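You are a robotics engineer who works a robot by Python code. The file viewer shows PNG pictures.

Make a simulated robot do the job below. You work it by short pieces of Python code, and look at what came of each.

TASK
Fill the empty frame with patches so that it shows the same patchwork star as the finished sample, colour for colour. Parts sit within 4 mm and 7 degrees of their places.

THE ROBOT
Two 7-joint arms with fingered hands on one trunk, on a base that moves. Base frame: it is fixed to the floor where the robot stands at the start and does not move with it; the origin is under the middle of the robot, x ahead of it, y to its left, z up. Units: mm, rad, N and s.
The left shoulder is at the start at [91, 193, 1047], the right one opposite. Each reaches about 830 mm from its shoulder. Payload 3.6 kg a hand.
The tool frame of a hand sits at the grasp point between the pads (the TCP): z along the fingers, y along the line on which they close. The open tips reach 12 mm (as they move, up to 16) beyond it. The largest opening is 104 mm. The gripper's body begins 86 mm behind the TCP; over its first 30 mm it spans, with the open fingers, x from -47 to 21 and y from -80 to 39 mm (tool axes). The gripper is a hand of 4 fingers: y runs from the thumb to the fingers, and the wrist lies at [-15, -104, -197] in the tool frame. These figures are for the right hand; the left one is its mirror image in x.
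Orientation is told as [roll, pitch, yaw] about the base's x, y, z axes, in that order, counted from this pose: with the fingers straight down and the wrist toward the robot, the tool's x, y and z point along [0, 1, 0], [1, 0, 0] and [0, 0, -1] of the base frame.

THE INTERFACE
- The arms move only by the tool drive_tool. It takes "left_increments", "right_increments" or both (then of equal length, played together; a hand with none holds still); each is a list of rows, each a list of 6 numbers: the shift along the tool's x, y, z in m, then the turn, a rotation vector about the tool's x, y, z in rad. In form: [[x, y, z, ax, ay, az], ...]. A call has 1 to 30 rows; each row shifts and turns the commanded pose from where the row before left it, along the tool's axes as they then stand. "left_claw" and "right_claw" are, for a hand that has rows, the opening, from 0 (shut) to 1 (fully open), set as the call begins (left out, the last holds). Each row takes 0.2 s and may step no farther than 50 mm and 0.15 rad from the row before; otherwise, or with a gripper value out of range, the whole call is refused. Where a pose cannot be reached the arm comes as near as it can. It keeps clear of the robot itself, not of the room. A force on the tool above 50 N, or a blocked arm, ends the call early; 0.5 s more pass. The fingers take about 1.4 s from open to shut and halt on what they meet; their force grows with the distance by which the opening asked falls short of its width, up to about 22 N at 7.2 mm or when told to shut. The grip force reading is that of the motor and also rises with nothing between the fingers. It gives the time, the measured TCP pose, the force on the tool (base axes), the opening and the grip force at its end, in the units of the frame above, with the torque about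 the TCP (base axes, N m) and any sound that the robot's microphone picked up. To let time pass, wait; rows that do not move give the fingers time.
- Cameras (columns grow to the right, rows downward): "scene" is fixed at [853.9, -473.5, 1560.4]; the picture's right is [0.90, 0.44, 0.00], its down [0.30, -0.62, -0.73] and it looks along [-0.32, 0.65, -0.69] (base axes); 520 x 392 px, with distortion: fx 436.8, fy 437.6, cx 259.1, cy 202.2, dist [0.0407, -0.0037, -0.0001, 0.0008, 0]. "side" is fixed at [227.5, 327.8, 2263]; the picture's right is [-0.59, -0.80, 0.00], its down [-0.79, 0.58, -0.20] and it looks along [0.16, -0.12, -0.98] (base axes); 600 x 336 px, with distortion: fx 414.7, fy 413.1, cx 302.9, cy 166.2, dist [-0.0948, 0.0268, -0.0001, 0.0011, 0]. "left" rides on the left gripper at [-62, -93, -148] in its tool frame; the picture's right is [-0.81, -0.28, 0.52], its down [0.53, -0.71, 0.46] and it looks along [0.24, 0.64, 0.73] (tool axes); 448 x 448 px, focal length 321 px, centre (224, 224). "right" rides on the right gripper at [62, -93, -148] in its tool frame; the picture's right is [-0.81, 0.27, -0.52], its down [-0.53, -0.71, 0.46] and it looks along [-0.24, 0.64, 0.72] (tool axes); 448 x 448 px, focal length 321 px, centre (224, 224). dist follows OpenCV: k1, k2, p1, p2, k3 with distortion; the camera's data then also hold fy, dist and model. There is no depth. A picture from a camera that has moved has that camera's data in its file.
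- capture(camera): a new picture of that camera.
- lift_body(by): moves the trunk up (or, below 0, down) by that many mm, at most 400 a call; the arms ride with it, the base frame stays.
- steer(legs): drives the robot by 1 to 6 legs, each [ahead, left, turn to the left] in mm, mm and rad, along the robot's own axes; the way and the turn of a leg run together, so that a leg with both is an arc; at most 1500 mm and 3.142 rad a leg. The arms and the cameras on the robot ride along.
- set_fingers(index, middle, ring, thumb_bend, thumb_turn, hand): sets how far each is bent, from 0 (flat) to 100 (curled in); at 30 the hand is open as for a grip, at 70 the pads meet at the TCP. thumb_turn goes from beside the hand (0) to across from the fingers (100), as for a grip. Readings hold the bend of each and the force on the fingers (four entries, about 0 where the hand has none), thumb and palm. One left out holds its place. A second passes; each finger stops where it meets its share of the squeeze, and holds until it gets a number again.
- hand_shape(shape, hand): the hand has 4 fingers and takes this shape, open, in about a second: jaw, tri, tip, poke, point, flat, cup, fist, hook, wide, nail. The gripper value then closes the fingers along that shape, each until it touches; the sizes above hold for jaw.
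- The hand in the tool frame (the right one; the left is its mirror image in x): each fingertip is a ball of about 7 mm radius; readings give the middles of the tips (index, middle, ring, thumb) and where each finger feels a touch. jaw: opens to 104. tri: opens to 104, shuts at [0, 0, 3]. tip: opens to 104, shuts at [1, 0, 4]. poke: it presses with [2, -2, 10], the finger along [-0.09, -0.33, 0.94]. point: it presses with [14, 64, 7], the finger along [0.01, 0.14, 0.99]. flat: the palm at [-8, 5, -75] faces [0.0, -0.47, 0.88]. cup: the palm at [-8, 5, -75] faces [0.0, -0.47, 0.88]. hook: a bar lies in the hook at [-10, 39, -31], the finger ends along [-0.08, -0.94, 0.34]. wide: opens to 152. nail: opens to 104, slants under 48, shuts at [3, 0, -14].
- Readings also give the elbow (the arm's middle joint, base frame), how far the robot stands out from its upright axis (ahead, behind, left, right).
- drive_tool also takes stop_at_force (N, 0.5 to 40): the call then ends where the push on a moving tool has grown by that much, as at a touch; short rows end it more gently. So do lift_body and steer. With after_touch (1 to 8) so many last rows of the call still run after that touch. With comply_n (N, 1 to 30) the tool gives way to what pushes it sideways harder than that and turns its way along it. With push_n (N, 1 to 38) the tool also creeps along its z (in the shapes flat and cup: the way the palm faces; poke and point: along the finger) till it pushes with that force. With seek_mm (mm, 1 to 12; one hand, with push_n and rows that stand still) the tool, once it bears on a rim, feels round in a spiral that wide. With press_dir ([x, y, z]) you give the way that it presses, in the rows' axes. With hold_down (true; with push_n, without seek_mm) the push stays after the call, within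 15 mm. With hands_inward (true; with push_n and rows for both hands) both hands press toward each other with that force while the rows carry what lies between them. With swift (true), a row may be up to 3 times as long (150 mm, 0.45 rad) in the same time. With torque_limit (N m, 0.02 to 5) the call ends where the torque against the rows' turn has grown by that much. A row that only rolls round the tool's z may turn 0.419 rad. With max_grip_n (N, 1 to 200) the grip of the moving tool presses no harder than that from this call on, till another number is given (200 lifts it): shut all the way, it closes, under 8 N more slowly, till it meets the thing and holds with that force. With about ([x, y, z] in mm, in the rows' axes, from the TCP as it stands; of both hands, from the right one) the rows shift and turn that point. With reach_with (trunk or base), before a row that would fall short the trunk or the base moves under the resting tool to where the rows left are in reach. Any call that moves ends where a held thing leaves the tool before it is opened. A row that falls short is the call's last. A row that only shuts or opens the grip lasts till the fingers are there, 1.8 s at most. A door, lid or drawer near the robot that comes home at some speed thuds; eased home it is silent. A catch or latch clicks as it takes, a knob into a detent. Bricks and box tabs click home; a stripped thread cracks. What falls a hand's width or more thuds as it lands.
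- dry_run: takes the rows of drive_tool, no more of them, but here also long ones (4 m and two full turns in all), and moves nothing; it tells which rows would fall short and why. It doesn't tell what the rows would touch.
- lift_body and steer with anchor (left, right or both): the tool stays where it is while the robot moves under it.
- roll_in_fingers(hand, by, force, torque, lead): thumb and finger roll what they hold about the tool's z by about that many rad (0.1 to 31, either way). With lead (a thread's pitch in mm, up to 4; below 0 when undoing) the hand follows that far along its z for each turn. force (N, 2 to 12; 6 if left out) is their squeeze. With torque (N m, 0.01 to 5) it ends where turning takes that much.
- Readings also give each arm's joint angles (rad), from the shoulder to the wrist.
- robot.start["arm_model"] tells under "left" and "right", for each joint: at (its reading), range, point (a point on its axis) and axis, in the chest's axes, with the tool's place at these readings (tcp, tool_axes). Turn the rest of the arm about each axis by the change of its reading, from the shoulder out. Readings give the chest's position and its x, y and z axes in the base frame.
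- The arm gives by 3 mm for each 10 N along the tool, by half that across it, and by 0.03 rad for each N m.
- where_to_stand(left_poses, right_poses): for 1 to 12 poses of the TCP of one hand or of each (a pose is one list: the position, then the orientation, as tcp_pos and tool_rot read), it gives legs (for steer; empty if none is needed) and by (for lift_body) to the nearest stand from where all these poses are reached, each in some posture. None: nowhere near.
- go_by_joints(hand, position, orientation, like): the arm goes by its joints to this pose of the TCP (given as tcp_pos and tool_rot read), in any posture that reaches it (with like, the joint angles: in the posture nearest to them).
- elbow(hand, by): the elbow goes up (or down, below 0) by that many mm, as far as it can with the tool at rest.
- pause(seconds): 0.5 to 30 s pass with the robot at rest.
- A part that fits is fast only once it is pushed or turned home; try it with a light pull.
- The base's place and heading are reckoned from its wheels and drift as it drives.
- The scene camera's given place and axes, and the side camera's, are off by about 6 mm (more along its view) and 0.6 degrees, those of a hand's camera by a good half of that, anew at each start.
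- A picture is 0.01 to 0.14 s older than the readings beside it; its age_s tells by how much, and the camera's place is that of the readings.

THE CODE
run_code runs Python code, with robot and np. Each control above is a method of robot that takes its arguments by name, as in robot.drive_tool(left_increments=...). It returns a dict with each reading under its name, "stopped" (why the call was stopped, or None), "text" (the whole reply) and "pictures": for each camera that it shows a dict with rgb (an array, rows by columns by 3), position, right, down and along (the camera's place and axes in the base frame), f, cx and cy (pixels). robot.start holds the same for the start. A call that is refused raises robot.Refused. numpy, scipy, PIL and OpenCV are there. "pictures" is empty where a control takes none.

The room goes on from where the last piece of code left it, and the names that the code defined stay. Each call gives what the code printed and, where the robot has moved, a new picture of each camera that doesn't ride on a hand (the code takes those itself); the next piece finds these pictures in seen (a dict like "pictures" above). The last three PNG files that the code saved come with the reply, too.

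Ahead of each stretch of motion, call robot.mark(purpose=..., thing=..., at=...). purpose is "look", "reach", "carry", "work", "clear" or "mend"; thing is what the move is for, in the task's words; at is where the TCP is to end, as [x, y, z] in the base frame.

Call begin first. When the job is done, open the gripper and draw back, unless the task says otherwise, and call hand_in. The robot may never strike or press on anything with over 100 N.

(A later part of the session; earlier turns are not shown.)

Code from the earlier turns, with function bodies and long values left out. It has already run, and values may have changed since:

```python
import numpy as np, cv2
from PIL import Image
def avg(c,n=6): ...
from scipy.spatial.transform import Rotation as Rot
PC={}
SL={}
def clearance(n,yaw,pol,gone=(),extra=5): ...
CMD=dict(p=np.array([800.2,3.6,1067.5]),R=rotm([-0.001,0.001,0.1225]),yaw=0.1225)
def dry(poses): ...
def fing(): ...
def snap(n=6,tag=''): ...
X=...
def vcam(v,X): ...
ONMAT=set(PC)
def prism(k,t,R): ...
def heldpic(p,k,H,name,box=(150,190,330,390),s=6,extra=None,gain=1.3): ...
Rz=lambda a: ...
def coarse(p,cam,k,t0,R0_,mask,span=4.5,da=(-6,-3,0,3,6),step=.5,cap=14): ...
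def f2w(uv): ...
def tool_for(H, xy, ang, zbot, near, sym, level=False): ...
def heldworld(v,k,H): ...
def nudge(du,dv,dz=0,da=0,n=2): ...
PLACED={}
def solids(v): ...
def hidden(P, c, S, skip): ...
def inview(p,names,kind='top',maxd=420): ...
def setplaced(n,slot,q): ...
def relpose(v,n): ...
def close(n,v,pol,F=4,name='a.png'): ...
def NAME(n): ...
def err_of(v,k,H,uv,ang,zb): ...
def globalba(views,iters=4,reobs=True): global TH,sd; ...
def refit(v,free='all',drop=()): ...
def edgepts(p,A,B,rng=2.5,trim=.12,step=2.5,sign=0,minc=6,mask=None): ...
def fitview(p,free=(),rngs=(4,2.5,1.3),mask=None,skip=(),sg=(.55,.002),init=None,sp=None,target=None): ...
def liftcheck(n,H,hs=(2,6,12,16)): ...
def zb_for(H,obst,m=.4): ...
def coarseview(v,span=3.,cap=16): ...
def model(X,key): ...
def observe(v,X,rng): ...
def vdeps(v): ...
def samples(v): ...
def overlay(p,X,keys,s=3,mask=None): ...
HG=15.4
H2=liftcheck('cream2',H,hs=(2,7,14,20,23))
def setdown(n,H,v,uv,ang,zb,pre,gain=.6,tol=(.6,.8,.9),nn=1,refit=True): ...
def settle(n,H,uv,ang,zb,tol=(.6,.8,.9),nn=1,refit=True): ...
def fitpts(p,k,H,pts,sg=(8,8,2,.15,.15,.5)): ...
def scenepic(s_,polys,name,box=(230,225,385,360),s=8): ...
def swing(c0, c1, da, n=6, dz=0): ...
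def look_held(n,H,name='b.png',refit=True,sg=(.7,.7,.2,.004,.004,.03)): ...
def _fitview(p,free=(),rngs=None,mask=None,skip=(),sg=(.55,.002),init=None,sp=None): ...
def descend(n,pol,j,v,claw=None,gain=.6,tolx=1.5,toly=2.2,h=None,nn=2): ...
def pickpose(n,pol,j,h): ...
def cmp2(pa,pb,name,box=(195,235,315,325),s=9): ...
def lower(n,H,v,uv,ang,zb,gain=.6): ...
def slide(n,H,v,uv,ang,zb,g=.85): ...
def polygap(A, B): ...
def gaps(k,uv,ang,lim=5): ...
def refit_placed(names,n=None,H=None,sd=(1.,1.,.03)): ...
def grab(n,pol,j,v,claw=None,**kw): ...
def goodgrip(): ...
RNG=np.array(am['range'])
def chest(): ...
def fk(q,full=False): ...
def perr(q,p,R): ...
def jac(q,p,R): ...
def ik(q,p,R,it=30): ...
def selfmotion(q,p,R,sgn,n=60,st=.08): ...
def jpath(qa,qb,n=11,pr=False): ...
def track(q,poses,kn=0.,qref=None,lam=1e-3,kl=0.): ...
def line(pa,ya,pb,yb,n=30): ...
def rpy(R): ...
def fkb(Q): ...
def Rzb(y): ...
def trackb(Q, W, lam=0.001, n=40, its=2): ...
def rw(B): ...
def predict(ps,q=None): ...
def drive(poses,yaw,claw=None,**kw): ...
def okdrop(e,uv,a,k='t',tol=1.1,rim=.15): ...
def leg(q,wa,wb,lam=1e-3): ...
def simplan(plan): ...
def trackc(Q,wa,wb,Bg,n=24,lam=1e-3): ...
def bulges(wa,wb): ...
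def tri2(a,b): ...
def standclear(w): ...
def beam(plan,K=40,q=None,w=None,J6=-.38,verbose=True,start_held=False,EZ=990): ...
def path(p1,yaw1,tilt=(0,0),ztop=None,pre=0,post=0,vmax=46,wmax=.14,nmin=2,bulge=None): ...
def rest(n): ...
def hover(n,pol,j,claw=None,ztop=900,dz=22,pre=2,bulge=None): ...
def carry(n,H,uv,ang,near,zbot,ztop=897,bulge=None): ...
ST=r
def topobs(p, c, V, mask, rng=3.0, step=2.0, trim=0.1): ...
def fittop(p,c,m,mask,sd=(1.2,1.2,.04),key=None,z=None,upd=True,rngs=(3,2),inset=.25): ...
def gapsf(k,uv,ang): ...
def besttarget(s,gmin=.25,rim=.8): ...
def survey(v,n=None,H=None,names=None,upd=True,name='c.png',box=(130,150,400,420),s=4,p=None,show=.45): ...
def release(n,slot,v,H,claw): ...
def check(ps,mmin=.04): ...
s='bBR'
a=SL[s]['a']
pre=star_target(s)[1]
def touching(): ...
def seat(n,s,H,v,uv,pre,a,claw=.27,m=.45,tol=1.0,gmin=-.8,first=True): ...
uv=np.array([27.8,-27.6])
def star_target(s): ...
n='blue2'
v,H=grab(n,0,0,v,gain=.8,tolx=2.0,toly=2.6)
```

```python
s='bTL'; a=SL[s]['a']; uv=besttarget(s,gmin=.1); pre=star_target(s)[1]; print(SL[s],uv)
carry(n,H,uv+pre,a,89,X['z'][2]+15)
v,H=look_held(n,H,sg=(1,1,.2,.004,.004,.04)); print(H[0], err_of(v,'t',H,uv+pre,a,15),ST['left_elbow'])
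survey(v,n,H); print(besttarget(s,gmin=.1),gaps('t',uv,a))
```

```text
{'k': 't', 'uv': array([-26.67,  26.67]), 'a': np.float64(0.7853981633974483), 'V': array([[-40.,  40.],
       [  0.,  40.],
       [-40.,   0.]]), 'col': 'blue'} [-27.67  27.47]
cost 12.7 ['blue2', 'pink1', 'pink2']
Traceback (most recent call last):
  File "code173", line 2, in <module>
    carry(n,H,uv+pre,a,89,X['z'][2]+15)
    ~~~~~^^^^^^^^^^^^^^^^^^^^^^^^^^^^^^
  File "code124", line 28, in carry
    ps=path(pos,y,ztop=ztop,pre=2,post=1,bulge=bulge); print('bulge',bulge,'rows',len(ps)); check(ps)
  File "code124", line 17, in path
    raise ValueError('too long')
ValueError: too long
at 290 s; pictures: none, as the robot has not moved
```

```python
pos,y,tl=tool_for(H,f2w(uv+pre),X['fr'][2]+a,X['z'][2]+15,np.radians(89),1)
for b in([0,0,0,0],[0,0,0,-.2],[0,0,0,-.35],[-35,-50,0,0],[35,50,0,0],[35,50,0,-.3]):
    try: ps=path(pos,y,ztop=897,pre=2,post=1,bulge=b)
    except ValueError: print(b,'long'); continue
    o=predict(ps); print(b,len(ps),dry(ps)[:40].replace('\n',' '),'j6',o[:,5].min().round(2),o[:,5].max().round(2),o[-1],np.abs(np.diff(o,axis=0)).max().round(2),np.minimum(o-RNG[:,0],RNG[:,1]-o).min(0))
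```

```text
[0, 0, 0, 0] 19 every row is in reach left fingertips at j6 -1.85 -0.89 [ 0.53 -0.23 -0.02  1.75 -0.9  -1.84  1.2 ] 0.14 [0.33 0.17 1.29 0.06 1.29 0.16 1.81]
[0, 0, 0, -0.2] 19 every row is in reach left fingertips at j6 -1.83 -0.9 [ 0.53 -0.24 -0.01  1.75 -0.91 -1.83  1.19] 0.11 [0.33 0.16 1.29 0.06 1.29 0.18 1.81]
[0, 0, 0, -0.35] 20 every row is in reach left fingertips at j6 -1.83 -0.92 [ 0.53 -0.24 -0.01  1.75 -0.92 -1.82  1.19] 0.11 [0.34 0.16 1.29 0.07 1.29 0.18 1.82]
[-35, -50, 0, 0] 20 left hand would fall short: row 10, 11,  j6 -1.68 -0.89 [ 0.54 -0.4   0.14  1.75 -1.07 -1.68  1.09] 0.13 [0.31 0.   1.29 0.   1.29 0.32 1.91]
[35, 50, 0, 0] 20 every row is in reach left fingertips at j6 -1.99 -0.89 [ 0.55 -0.04 -0.19  1.75 -0.7  -1.98  1.34] 0.14 [0.34 0.36 1.29 0.23 1.29 0.02 1.66]
[35, 50, 0, -0.3] 20 every row is in reach left fingertips at j6 -1.98 -0.91 [ 0.55 -0.05 -0.18  1.75 -0.71 -1.97  1.33] 0.1 [0.35 0.35 1.29 0.23 1.29 0.03 1.67]
at 290 s; pictures: scene, side
```

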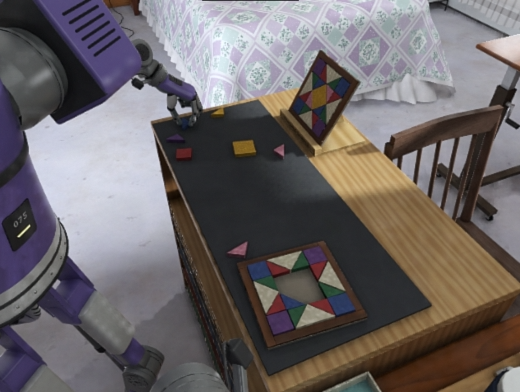

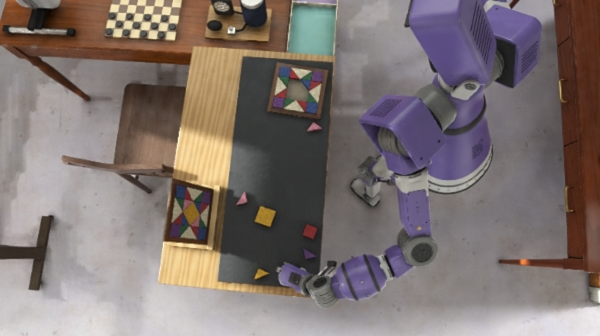

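```python
carry(n,H,uv+pre,a,89,X['z'][2]+15,bulge=np.array([18,25,0,-.15]))
v,H=look_held(n,H,sg=(1,1,.2,.004,.004,.04)); print(H[0], err_of(v,'t',H,uv+pre,a,15),ST['left_elbow'])
survey(v,n,H); print(besttarget(s,gmin=.1),gaps('t',uv,a))
```

```text
bulge [18.   25.    0.   -0.15] rows 19
predicted [ 0.54 -0.13 -0.11  1.75 -0.8  -1.91  1.27] margin 0.14 max j6 -0.9 max step 0.12
t 293.7 cmd [699.9   39.   884.96] off [ 0.3  -0.1  -0.56] mrad [ 3.  4. -0.] F [-0.2, 0.6, 0.1] gap 17.9 grip 3.8
[[-9.9, 13.0, 4.3], [9.0, 17.2, 3.1], [25.0, -5.7, -62.1], [0.0, -16.4, 3.1]] [2.6, 2.0, 0.0, 0.0, 3.3, 0.1] [0.562, -0.023, -0.209, 1.756, -0.679, -2.0, 1.358] [('left_touch', [[-4.8, 10.4, 3.9], [5.9, 12.8, 3.8], None, [0.1, -11.1, 4.6]])]
view 185 n 276 med 0.33 p80 0.49 dev [-0.    0.22  0.67] [-0.7 -4.2  3.2] sd [0.09 0.06 0.1 ] vs cmd [ 0.43 -0.11  0.14] [ 2. -1.  3.]
held n [(0, 0, 4), (0, 1, 12), (1, 1, 12), (0, 2, 11)] med 0.2 shift [-0.21 -0.12  0.08] deg [-0.04 -0.06 -0.78] sd [0.17 0.22 0.2 ] [0.22 0.23 0.67]
held: uv [-25.08  25.82] ang 45.96 underside over floor [15.2  14.99 14.99] tcp over floor 30.8
[ 1.72 -2.42  4.75] [-0.61 -0.34 -0.06 -0.96] [417.3, -38.9, 982.1]
purple1  sTL  [-61.13  59.75] moved [-0.61 -0.73] off [-1.13 -0.25] ang -0.3 sd [0.32 0.38] [ 0 10  6  0] inset 0.30 med 0.05
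blueS2   sTR  [60.16 59.48] moved [-0.75  0.2 ] off [ 0.16 -0.52] ang 0.4 sd [0.08 0.08] [35 47  0 41] inset 0.36 med 0.08
cream2   cT   [-0.45 66.74] moved [-1.05 -0.16] off [-0.45  0.08] ang 0.6 sd [0.1 0.1] [49 58 34] inset 0.18 med 0.08
green3   gT   [27.49 52.68] moved [-0.76  0.03] off [ 0.83 -0.65] ang 1.3 sd [0.1  0.07] [34 49 34] inset 0.38 med 0.10
green4   gR   [ 54.43 -27.17] moved [-0.29 -0.66] off [ 1.09 -0.51] ang -0.2 sd [0.17 0.28] [ 0 35 32] inset 0.28 med 0.09
green2   gB   [-27.73 -53.37] moved [-0.32 -0.34] off [-1.06 -0.04] ang 0.6 sd [0.11 0.07] [33 27 29] inset 0.33 med 0.06
red4     rT   [-27.86  52.73] moved [-0.34 -0.42] off [-1.19 -0.6 ] ang 0.8 sd [0.19 0.51] [ 0 31 11] inset 0.27 med 0.06
blue1    bBR  [ 28.2 -28.5] moved [-0.02 -0.3 ] off [ 1.53 -1.84] ang -1.0 sd [0.13 0.05] [31 51 14] inset 0.68 med 0.13
[-27.47  26.87] {'purple1': 1.4, 'cream2': 1.9, 'cream3': 2.2, 'green3': 3.9, 'red2': 1.9, 'green1': 0.7, 'red4': -0.4, 'rim': 40.0}
at 294 s; pictures: scene, side, b.png, c.png
```

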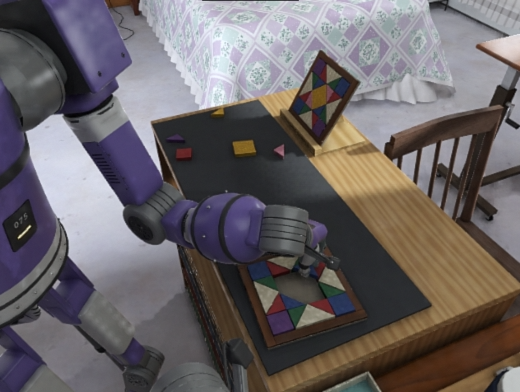

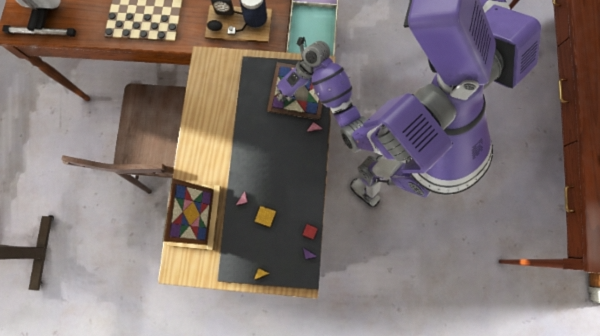

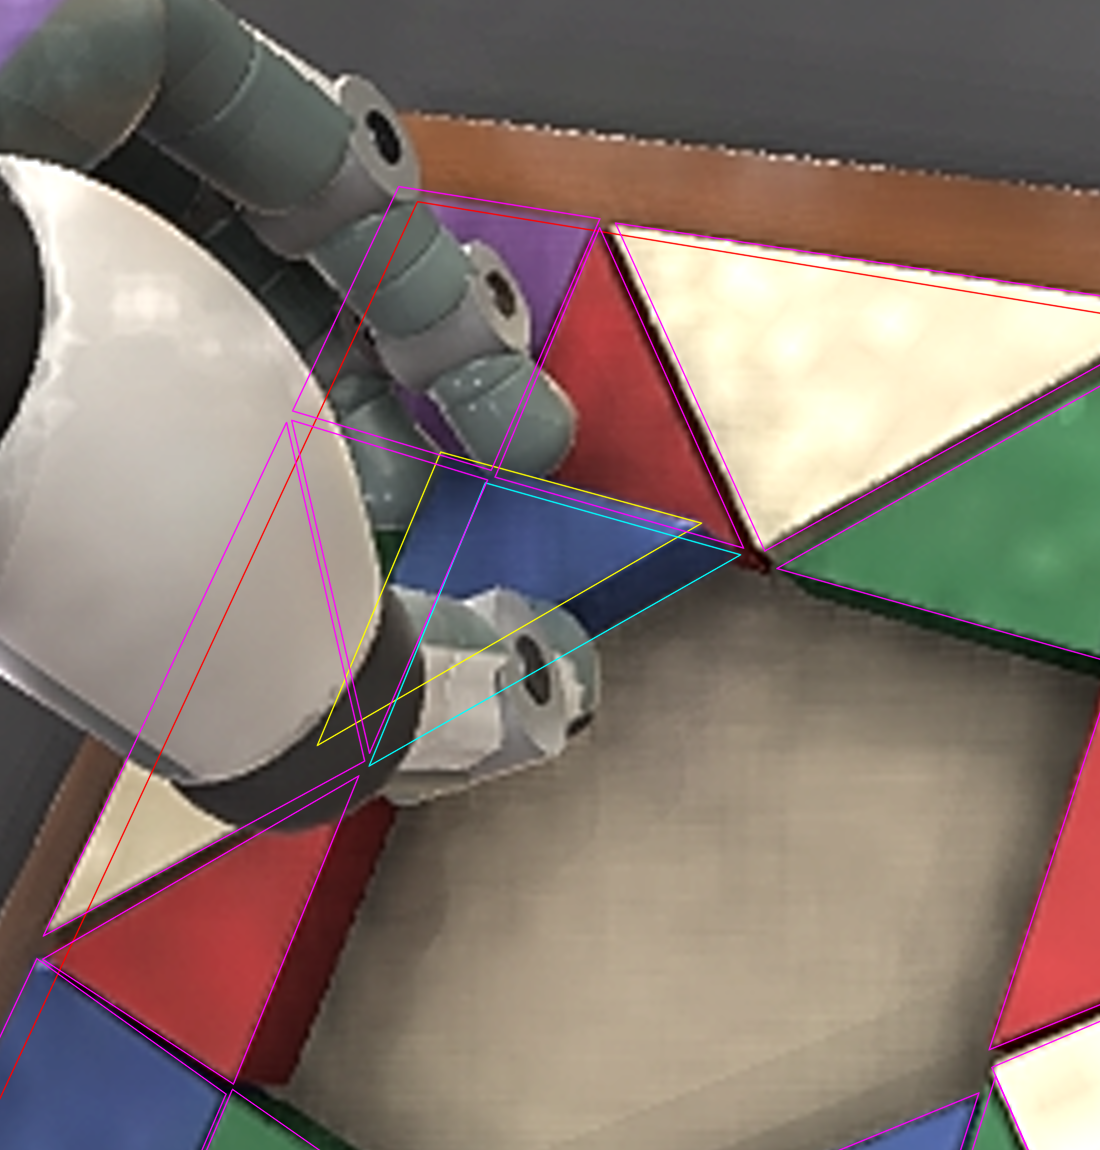

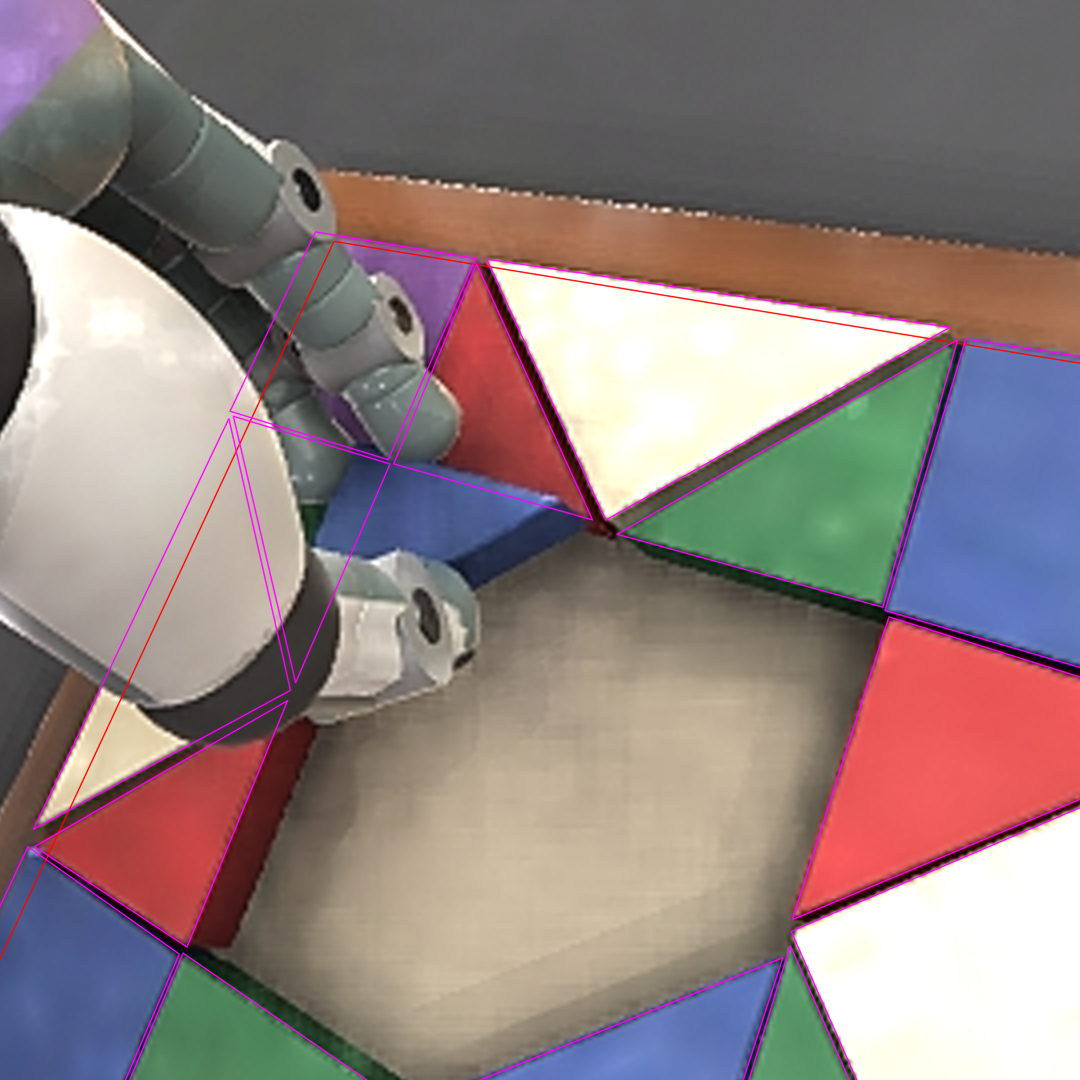

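```python
uv=np.array([-27.7,27.3])
v=seat(n,s,H,v,uv,pre,a,m=.7,gmin=-1.1)
```

```text
t 294.8 cmd [699.57  39.   879.7 ] off [-0.27  1.4   1.  ] mrad [-1.  3.  4.] F [-0.1, -0.4, -0.6] gap 17.9 grip 3.6
view 186 n 278 med 0.23 p80 0.4 dev [-0.16  0.05  0.06] [-2.3 -2.6  3.8] sd [0.08 0.05 0.09] vs cmd [0.13 1.02 0.75] [-2. -1.  8.]
held: uv [-26.3   26.11] ang 45.46 underside over floor [10.49 10.39 10.38] tcp over floor 26.15
  err [ 0.59 -0.8  -0.75 -0.46] [2.7, 1.9, 0.1, 0.0, 3.3, 0.1] [[-5.5, 9.6, 3.8], [4.4, 13.0, 3.9], None, [0.5, -11.2, 5.2]]
[-0.1, -0.4, -0.6]
  now {'purple1': 2.7, 'cream2': 1.8, 'cream3': 2.7, 'green3': 2.1, 'red2': 2.5, 'green1': 2.0, 'red4': 1.1, 'rim': 41.3}
t 295.6 cmd [699.45  40.75 879.19] off [-1.35 -1.05  0.91] mrad [-1.  4.  2.] F [0.3, 0.4, 0.1] gap 17.3 grip 4.1
view 187 n 279 med 0.22 p80 0.39 dev [ 0.01  0.13 -0.3 ] [-2.  -2.4  3.8] sd [0.08 0.05 0.09] vs cmd [-0.9   0.14  1.13] [-2.  0.  6.]
held: uv [-27.77  25.87] ang 44.94 underside over floor [10.35 10.29 10.22] tcp over floor 26.02
   [0.3, 0.4, 0.1] [2.5, 1.9, 0.0, 0.1, 3.1, 0.0] [[-5.1, 10.1, 4.1], [5.8, 13.2, 3.9], None, [-0.7, -11.2, 5.2]]
  now {'purple1': 1.6, 'cream2': 3.1, 'cream3': 1.0, 'green3': 2.8, 'red2': 0.9, 'green1': 0.6, 'red4': 1.2, 'rim': 39.9}
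t 296.1 cmd [700.31  41.51 878.75] off [-1.01  0.09  1.05] mrad [-1.  4.  1.] F [0.5, 1.4, 0.7] gap 16.9 grip 4.5
view 188 n 281 med 0.24 p80 0.44 dev [-0.45  0.5   0.09] [-2.2 -1.3  3.8] sd [0.08 0.05 0.09] vs cmd [-1.25  0.81  1.57] [-2.  0.  5.]
held: uv [-28.44  27.24] ang 44.95 underside over floor [10.36 10.29 10.23] tcp over floor 26.02
   [0.5, 1.4, 0.7] [2.2, 1.9, 0.0, 0.0, 3.0, 0.0] [[-5.0, 10.3, 4.3], [5.0, 13.6, 5.1], None, [0.7, -10.7, 4.9]]
  now {'purple1': 0.7, 'cream2': 2.6, 'cream3': 1.5, 'green3': 4.2, 'red2': 2.3, 'green1': -0.0, 'red4': -0.2, 'rim': 39.2}
t 297.3 cmd [700.31  41.51 878.75] off [-1.11 -0.01  1.05] mrad [-1.  4.  1.] F [0.1, -0.2, -1.5] gap 25.8 grip 0.0
view 189 n 309 med 0.26 p80 0.45 dev [-0.5   0.52  0.12] [-1.1 -2.   4. ] sd [0.07 0.05 0.09] vs cmd [-1.4   0.73  1.6 ] [-1. -1.  5.]
[0.1, 0.0, 0.0, 0.0, 0.0, 0.0]
green1   gL   [-54.87  26.62] moved [-1.   -0.32] off [-1.54 -0.05] ang -0.0 sd [0.36 0.28] [ 1  0 14] inset 0.29 med 0.13
red4     rT   [-28.23  53.94] moved [-0.37  1.21] off [-1.57  0.61] ang -0.2 sd [0.08 0.15] [26 35 14] inset 0.39 med 0.08
blue2    bTL  [-28.37  27.62] moved [0.06 0.38] off [-1.7   0.95] ang 0.7 sd [0.12 0.13] [14 17 26] inset 0.25 med 0.07
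at 297 s; pictures: scene, side, b.png, c.png
```

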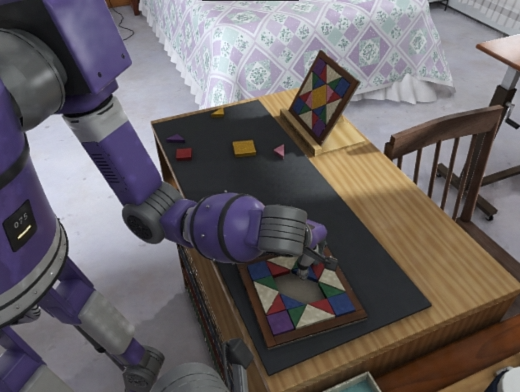

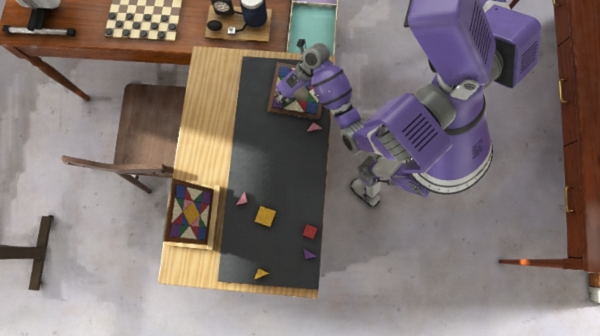

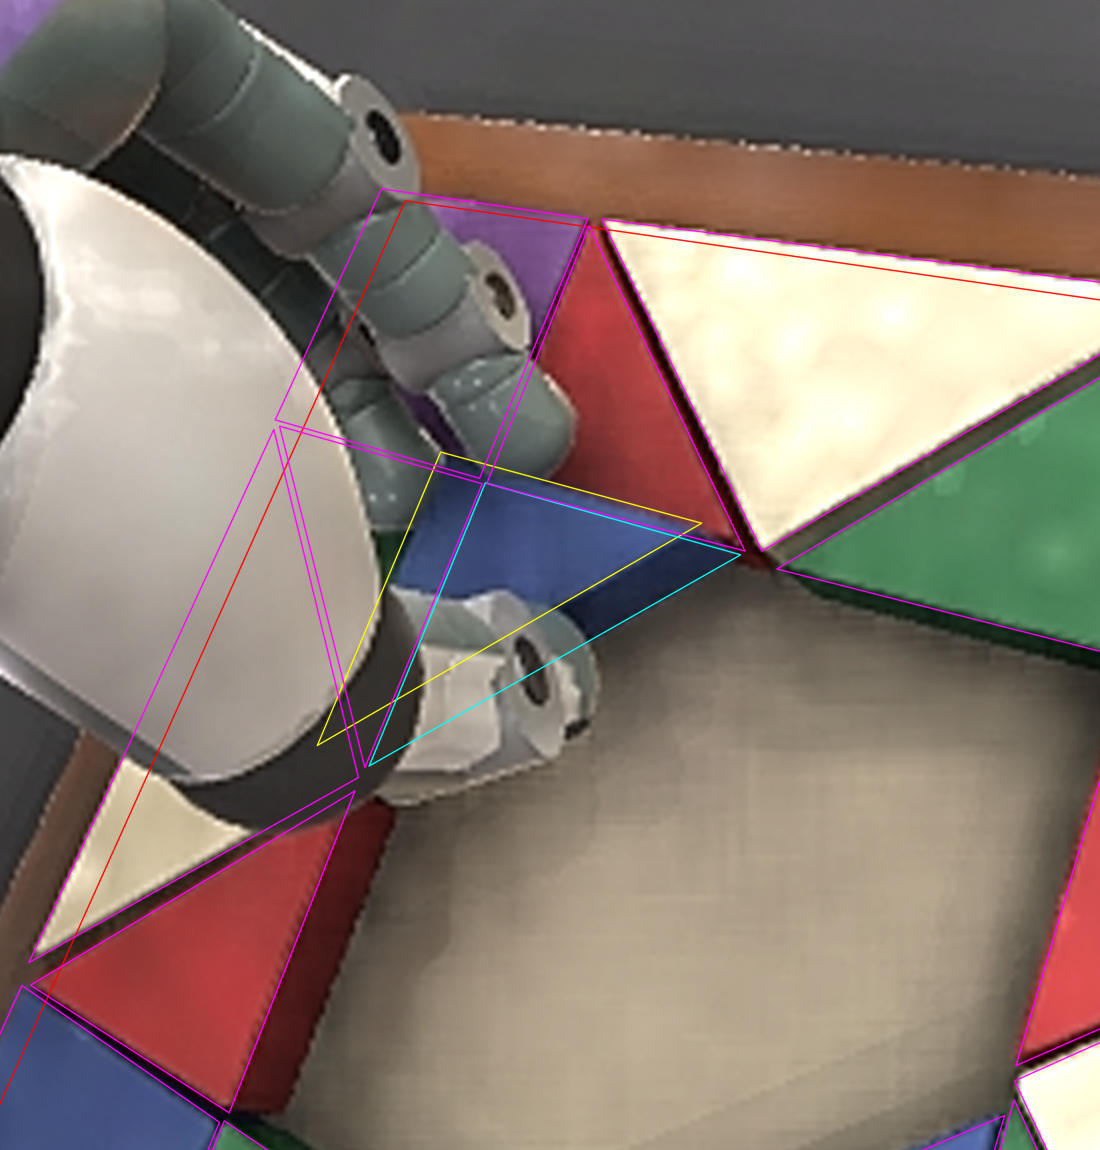

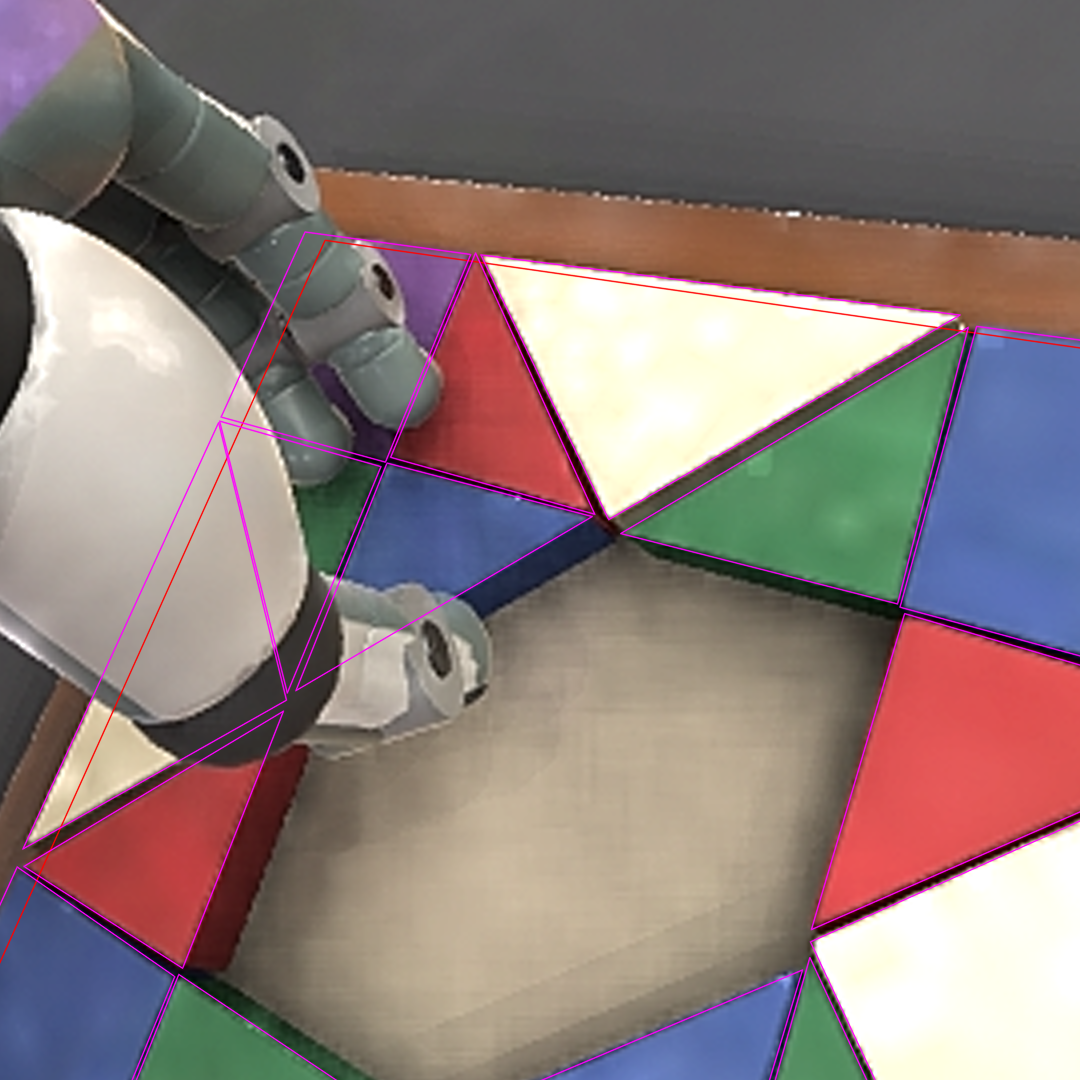

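```python
n='pink1'; print(clearance(n,pickpose(n,1,0,HG)[1],1,gone=tuple(PLACED)))
v=hover(n,1,0,claw=.37,bulge=np.array([30,20,0,0.]))
```

```text
(np.float64(29.5), 'yellow')
bulge [30. 20.  0.  0.] rows 14
predicted [-0.31  0.71  0.85  1.64  1.1  -1.04 -0.35] margin 0.16 max j6 -1.04 max step 0.13
t 300.6 cmd [484.68 387.78 885.62] off [ 0.02  3.82 -2.52] mrad [-2. -2. -4.] F [-0.1, 0.2, -0.4] gap 36.0 grip 0.0
coarse 12.0 [-0.5  0.5] 0.0
held n [(0, 0, 25), (1, 0, 24), (0, 1, 33)] med 0.11 shift [-0.51 -0.14 -0.  ] deg [ 0.01 -0.    0.  ] sd [0.09 0.08 0.01] [0.06 0.06 0.22]
far view 190 vs cmd [ 1.13  3.96 -2.19] [-2. -4. -4.]
pink1 [486.35 388.97  -2.74] in tool [-2.7  -0.56 24.23] [-0.3, 0.723, 0.845, 1.616, 1.115, -1.031, -0.361] [174.2, 165.2, 1080.1]
at 301 s; pictures: scene, side, a.png
```

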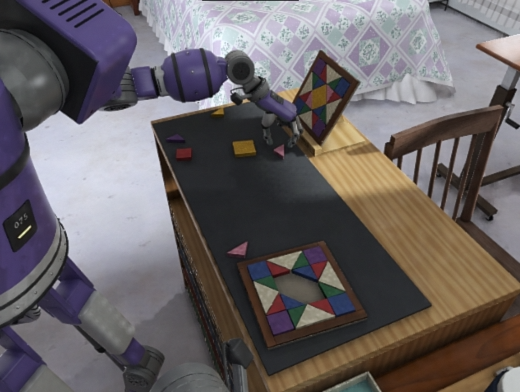

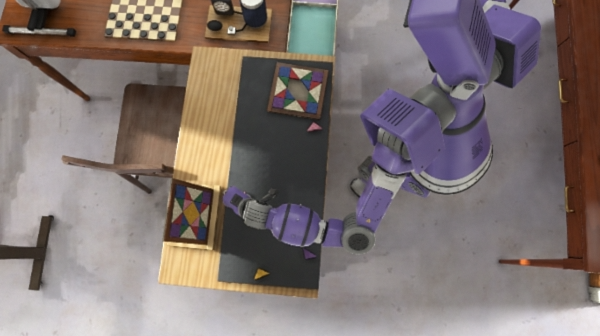

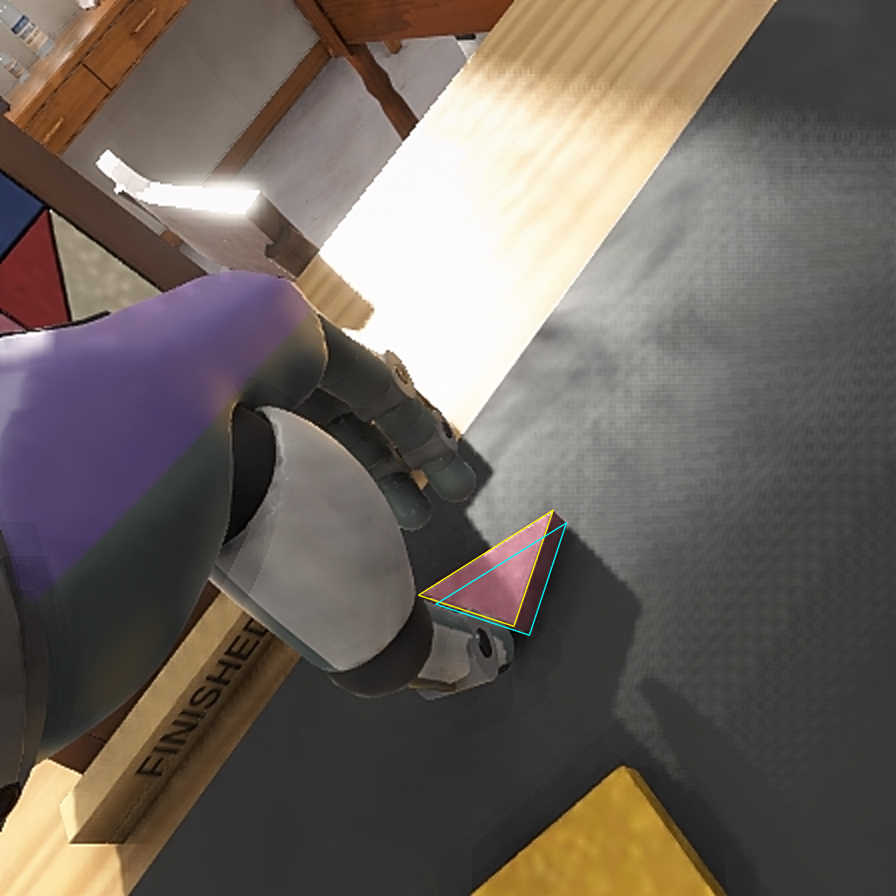

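```python
v,H=grab(n,1,0,v,gain=.8,tolx=1.0,nn=3); print(goodgrip(),prism('t',*H)[0][0])
```

```text
t 301.8 cmd [483.67 388.14 863.92] off [-0.87 -0.74  1.78] mrad [-1. -1. -3.] F [0.7, 0.4, -0.3] gap 36.0 grip 0.0
coarse 10.7 [-0.5  0. ] -2.0
held n [(0, 0, 27), (1, 0, 25), (0, 1, 26)] med 0.15 shift [-0.97  0.12 -0.  ] deg [ 0.01 -0.01  1.42] sd [0.11 0.09 0.01] [0.06 0.06 0.26]
far view 191 vs cmd [ 0.03 -0.77  1.16] [-1. -2. -4.]
  patch in tool [1.19 1.72 5.87] err [ 0.69 -1.08  1.46] [0.1, 0.0, 0.0, 0.1, 0.1, 0.0]
t 302.5 cmd [482.73 388.33 863.04] off [ 1.07 -1.83  0.36] mrad [-1. -1. -3.] F [-0.5, 0.0, 0.7] gap 36.0 grip 0.0
coarse 10.8 [ 2. -1.] -2.0
held n [(0, 0, 27), (1, 0, 25), (0, 1, 26)] med 0.12 shift [-0.85 -0.05 -0.  ] deg [ 0.01 -0.01  2.08] sd [0.11 0.09 0.01] [0.06 0.06 0.26]
far view 192 vs cmd [ 1.58 -2.12  0.52] [-2. -1. -4.]
  patch in tool [1.1  2.27 4.36] err [ 0.58 -0.53 -0.06] [0.1, 0.1, 0.0, 0.0, 0.1, 0.0]
t 303.6 cmd [483.83 386.84 863.4 ] off [-0.13 -0.44  0.1 ] mrad [ 0.  1. -1.] F [-0.7, 0.1, 0.4] gap 20.6 grip 4.0
[[-8.5, 17.6, 4.7], [9.2, 18.1, 4.3], [25.7, -6.7, -58.3], [0.3, -20.3, 2.6]] [2.2, 2.0, 0.1, 0.0, 3.8, 0.0] [-0.29, 0.696, 0.81, 1.597, 1.1, -0.993, -0.382] [('left_touch', [[-8.5, 12.6, 4.3], [8.9, 13.1, 3.5], None, [2.7, -14.5, 4.6]])]
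far view 193 vs cmd [ 0.4  -0.7   0.29] [-1.  0. -1.]
coarse 8.8 [ 0.5 -1. ] 3.0
held n [(0, 0, 22), (1, 0, 22), (0, 1, 10)] med 0.16 shift [-0.4   0.37  0.01] deg [-0.07  0.06  0.87] sd [0.16 0.17 0.15] [0.17 0.17 0.38]
in hand [1.2  1.64 4.5 ]
True [  2.09 -16.34   4.52]
at 304 s; pictures: scene, side, a.png
```

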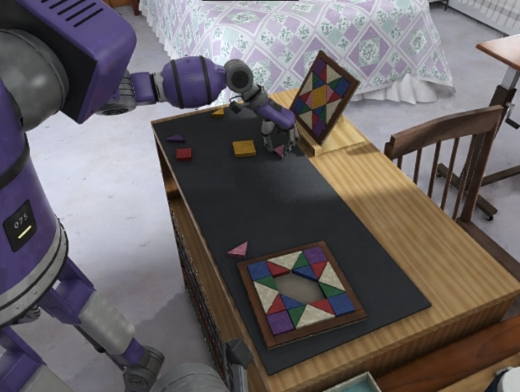

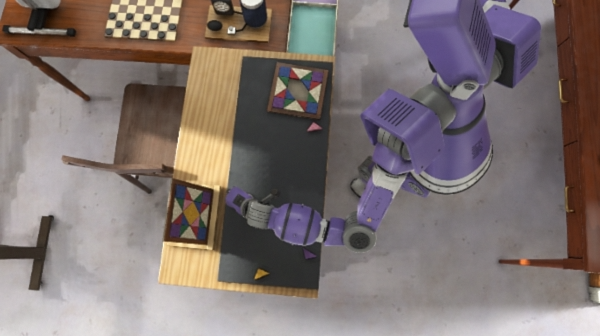

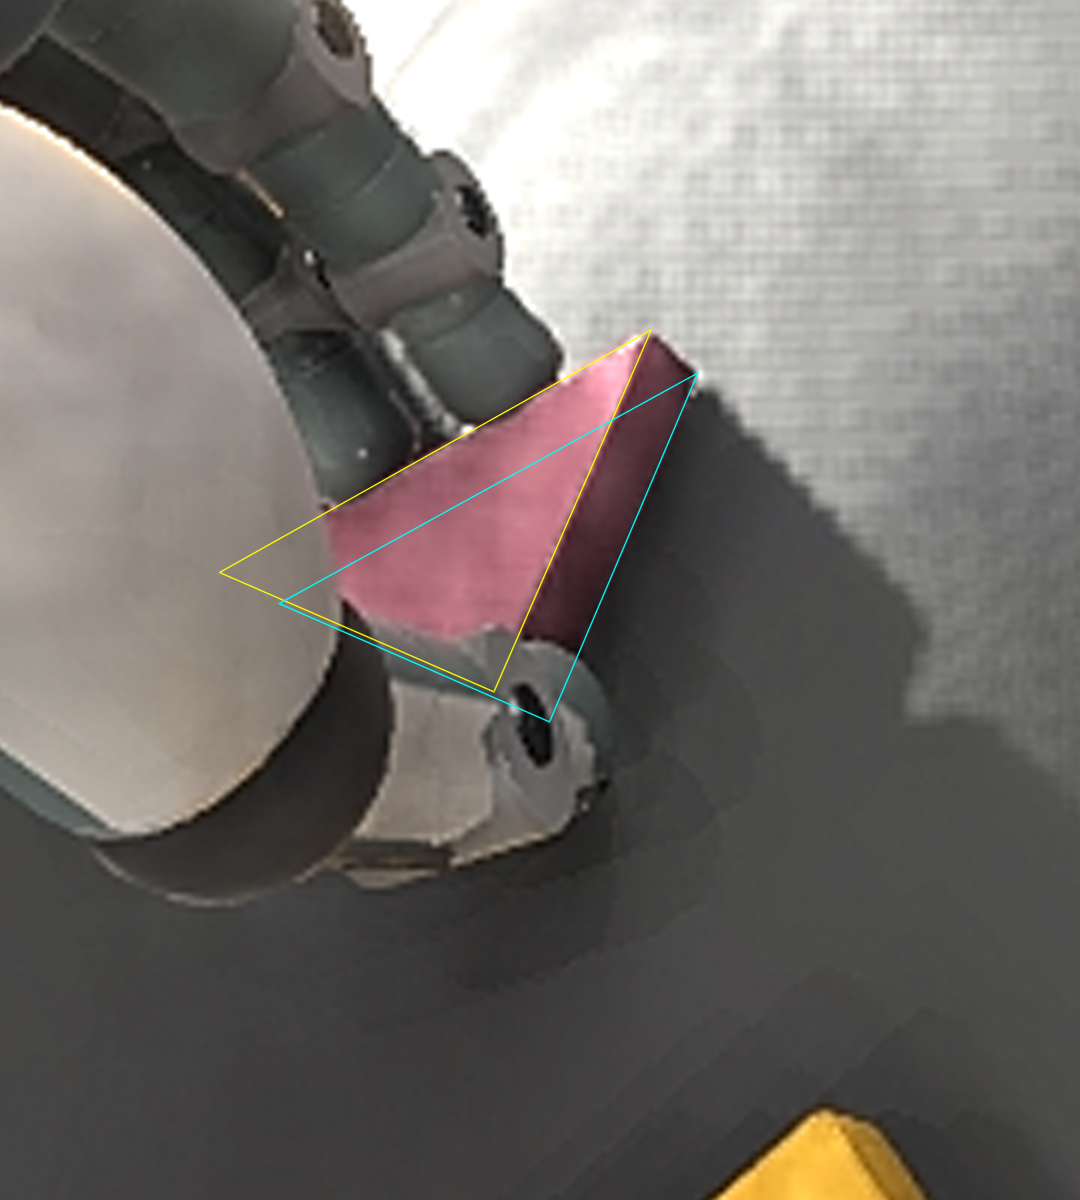

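```python
s='pBL'; a=SL[s]['a']; robot.mark(purpose='carry',thing=NAME(n),at=[float(x) for x in np.r_[f2w(SL[s]['uv'])[:2],880]])
H2=liftcheck(n,H,hs=(1.5,4,6.5,8)); print(H2[0],prism('t',*H2)[0][0],np.degrees(Rot.from_matrix(H2[1]@H[1].T).as_rotvec()))
```

```text
STOPPED stopped in row 4 (left hand): the held thing left the tool; the commanded pose is now the measured one
t 305.1 cmd [483.83 386.84 871.4 ] off [0.47 0.16 0.7 ] mrad [ 1. -0. -1.] F [1.0, -0.9, 0.5] gap 3.3 grip 2.7
Traceback (most recent call last):
  File "code179", line 2, in <module>
    H2=liftcheck(n,H,hs=(1.5,4,6.5,8)); print(H2[0],prism('t',*H2)[0][0],np.degrees(Rot.from_matrix(H2[1]@H[1].T).as_rotvec()))
  File "code47", line 4, in liftcheck
    p0=CMD['p'].copy(); drive([(p0+[0,0,h],CMD['R']) for h in hs],CMD['yaw']); fing()
                        ~~~~~^^^^^^^^^^^^^^^^^^^^^^^^^^^^^^^^^^^^^^^^^^^^^^^^
  File "code113", line 17, in drive
    raise RuntimeError(r['stopped'] or short[0])
RuntimeError: stopped in row 4 (left hand): the held thing left the tool; the commanded pose is now the measured one
at 305 s; pictures: scene, side
```

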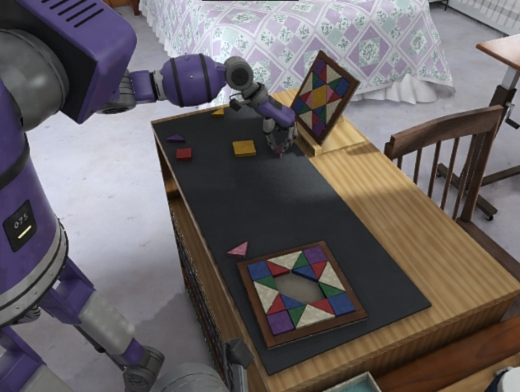

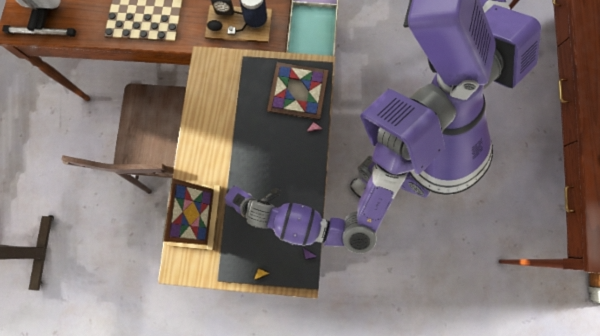

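```python
fing(); ONMAT.add(n); p=snap(6,'slipped'); heldpic(p,'t',None,'a.png',gain=1.4,box=(130,170,350,400),s=5)
s_=avg('scene',6); scenepic(s_,[],'b.png',box=(235,115,325,185),s=12); print(X['p_pink1'],CMD)
```

```text
[[-9.2, 7.7, 5.0], [9.4, 10.8, 4.7], [25.1, -7.5, -55.7], [-0.1, -10.8, 3.0]] [0.2, 0.7, 0.1, 0.1, 0.7, 0.0] [-0.297, 0.702, 0.822, 1.616, 1.098, -1.009, -0.367] [('left_touch', [None, [12.4, 8.5, 11.4], None, [3.6, -13.1, 11.4]])]
[486.02 388.05  -2.75] {'p': array([484.3, 387. , 872.1]), 'R': array([[-0.36,  0.93,  0.  ],
       [ 0.93,  0.36, -0.  ],
       [-0.  ,  0.  , -1.  ]]), 'yaw': np.float64(0.3730000000000002)}
at 305 s; pictures: a.png, b.png
```

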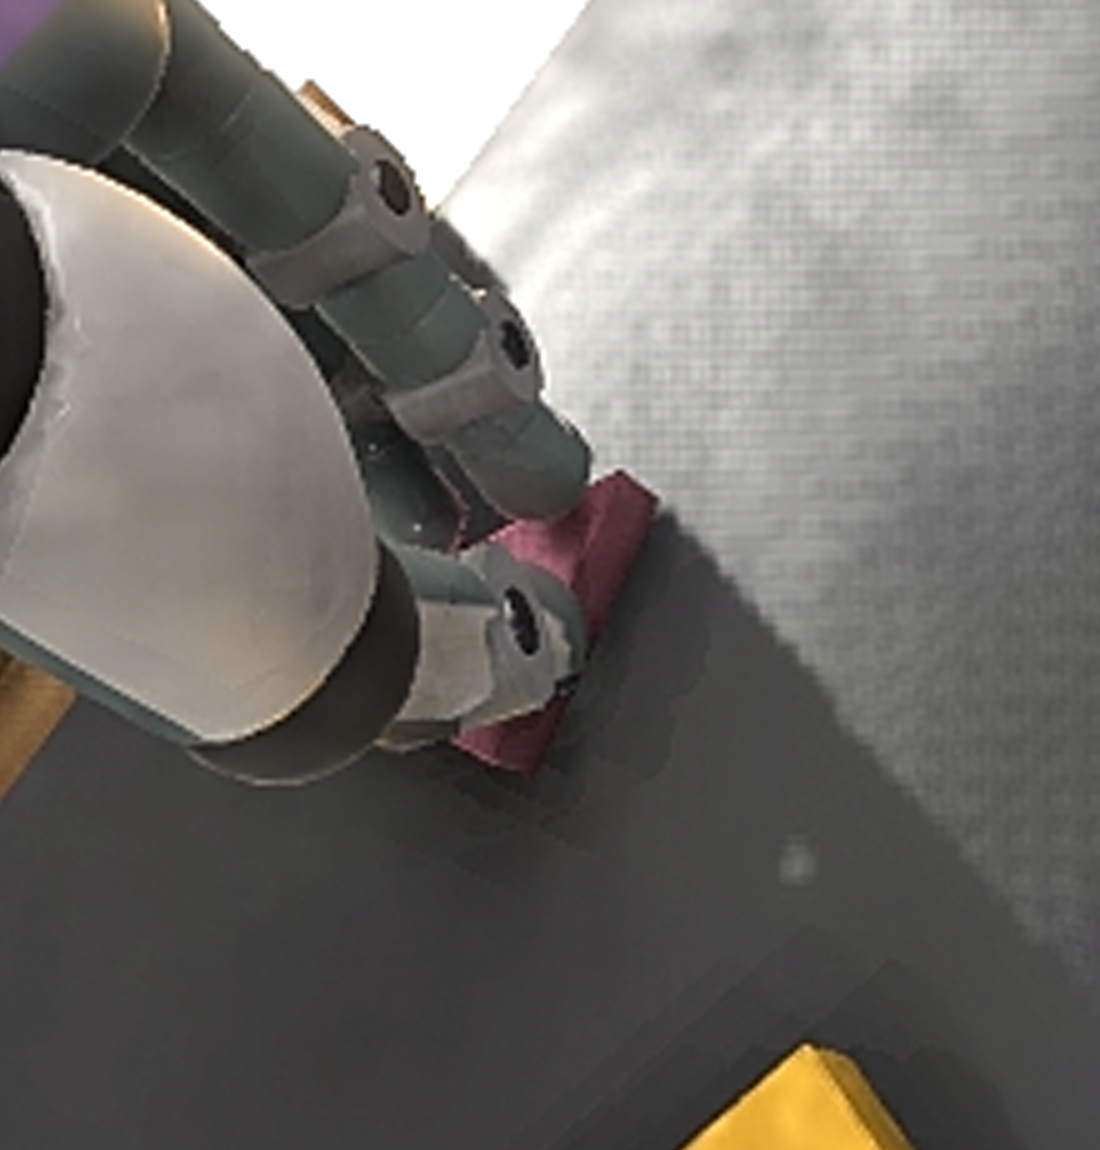

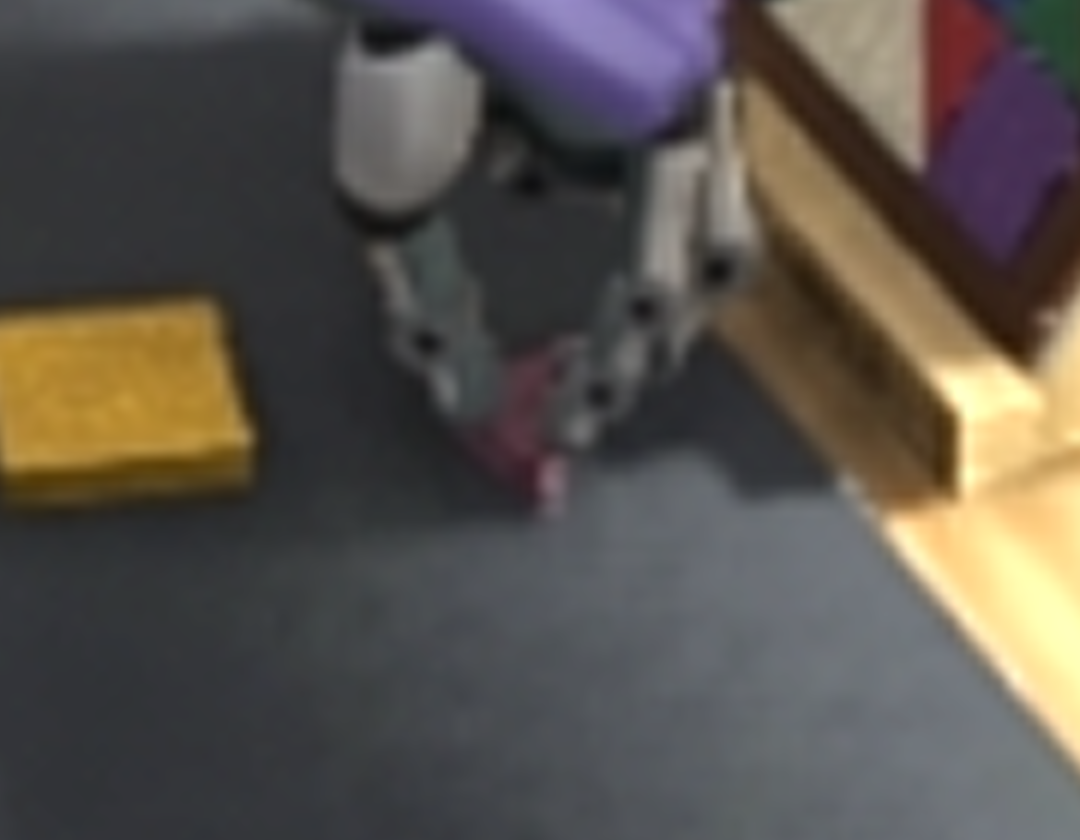

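```python
robot.mark(purpose='mend',thing=NAME(n),at=[float(x) for x in CMD['p']+[0,0,8]])
p0=CMD['p'].copy(); drive([(p0+[0,0,h],CMD['R']) for h in(4,7,8)],CMD['yaw'],claw=.37); fing()
p=snap(6,'re '+n); v=fitview(p); cam=vcam(v,X); q=X['p_'+n]
t,R=coarse(p,cam,'t',np.r_[q[:2],X['z'][1]],Rz(q[2]),v['mask'],span=12,da=tuple(range(-21,22,3))); X['p_'+n][:]=[t[0],t[1],np.arctan2(R[1,0],R[0,0])]
v=fitview(p,free=['p_'+n],rngs=(3,2,1.3)); print(X['p_'+n],relpose(v,n)[0]); Image.fromarray(overlay(vcam(v,X),X,v['keys'],s=2)).save('a.png')
```

```text
t 306.2 cmd [484.3 387.  880.1] off [ 0.6 -1.5 -0.4] mrad [0. 0. 0.] F [-0.1, -0.3, -0.3] gap 38.2 grip 0.1
[[-8.0, 25.9, 3.8], [9.0, 25.4, 4.8], [25.0, -7.1, -55.0], [-0.3, -27.3, 3.3]] [0.1, 0.0, 0.1, 0.1, 0.0, 0.1] [-0.305, 0.709, 0.838, 1.635, 1.101, -1.025, -0.351] []
far view 194 vs cmd [ 0.77 -1.43 -0.12] [-1. -1.  0.]
coarse 8.6 [-7.5  5.5] -3.0
coarse 9.5 [-0.5  0.5] 0.0
held n [(0, 0, 16), (1, 0, 16), (0, 1, 23)] med 0.09 shift [-0.27 -0.21 -0.  ] deg [ 0.   -0.    0.11] sd [0.11 0.14 0.01] [0.06 0.06 0.38]
far view 195 vs cmd [ 0.77 -1.43 -0.12] [-1. -1.  0.]
[477.75 393.83  -2.8 ] [10.41 -3.84 20.75]
at 306 s; pictures: scene, side, a.png
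```

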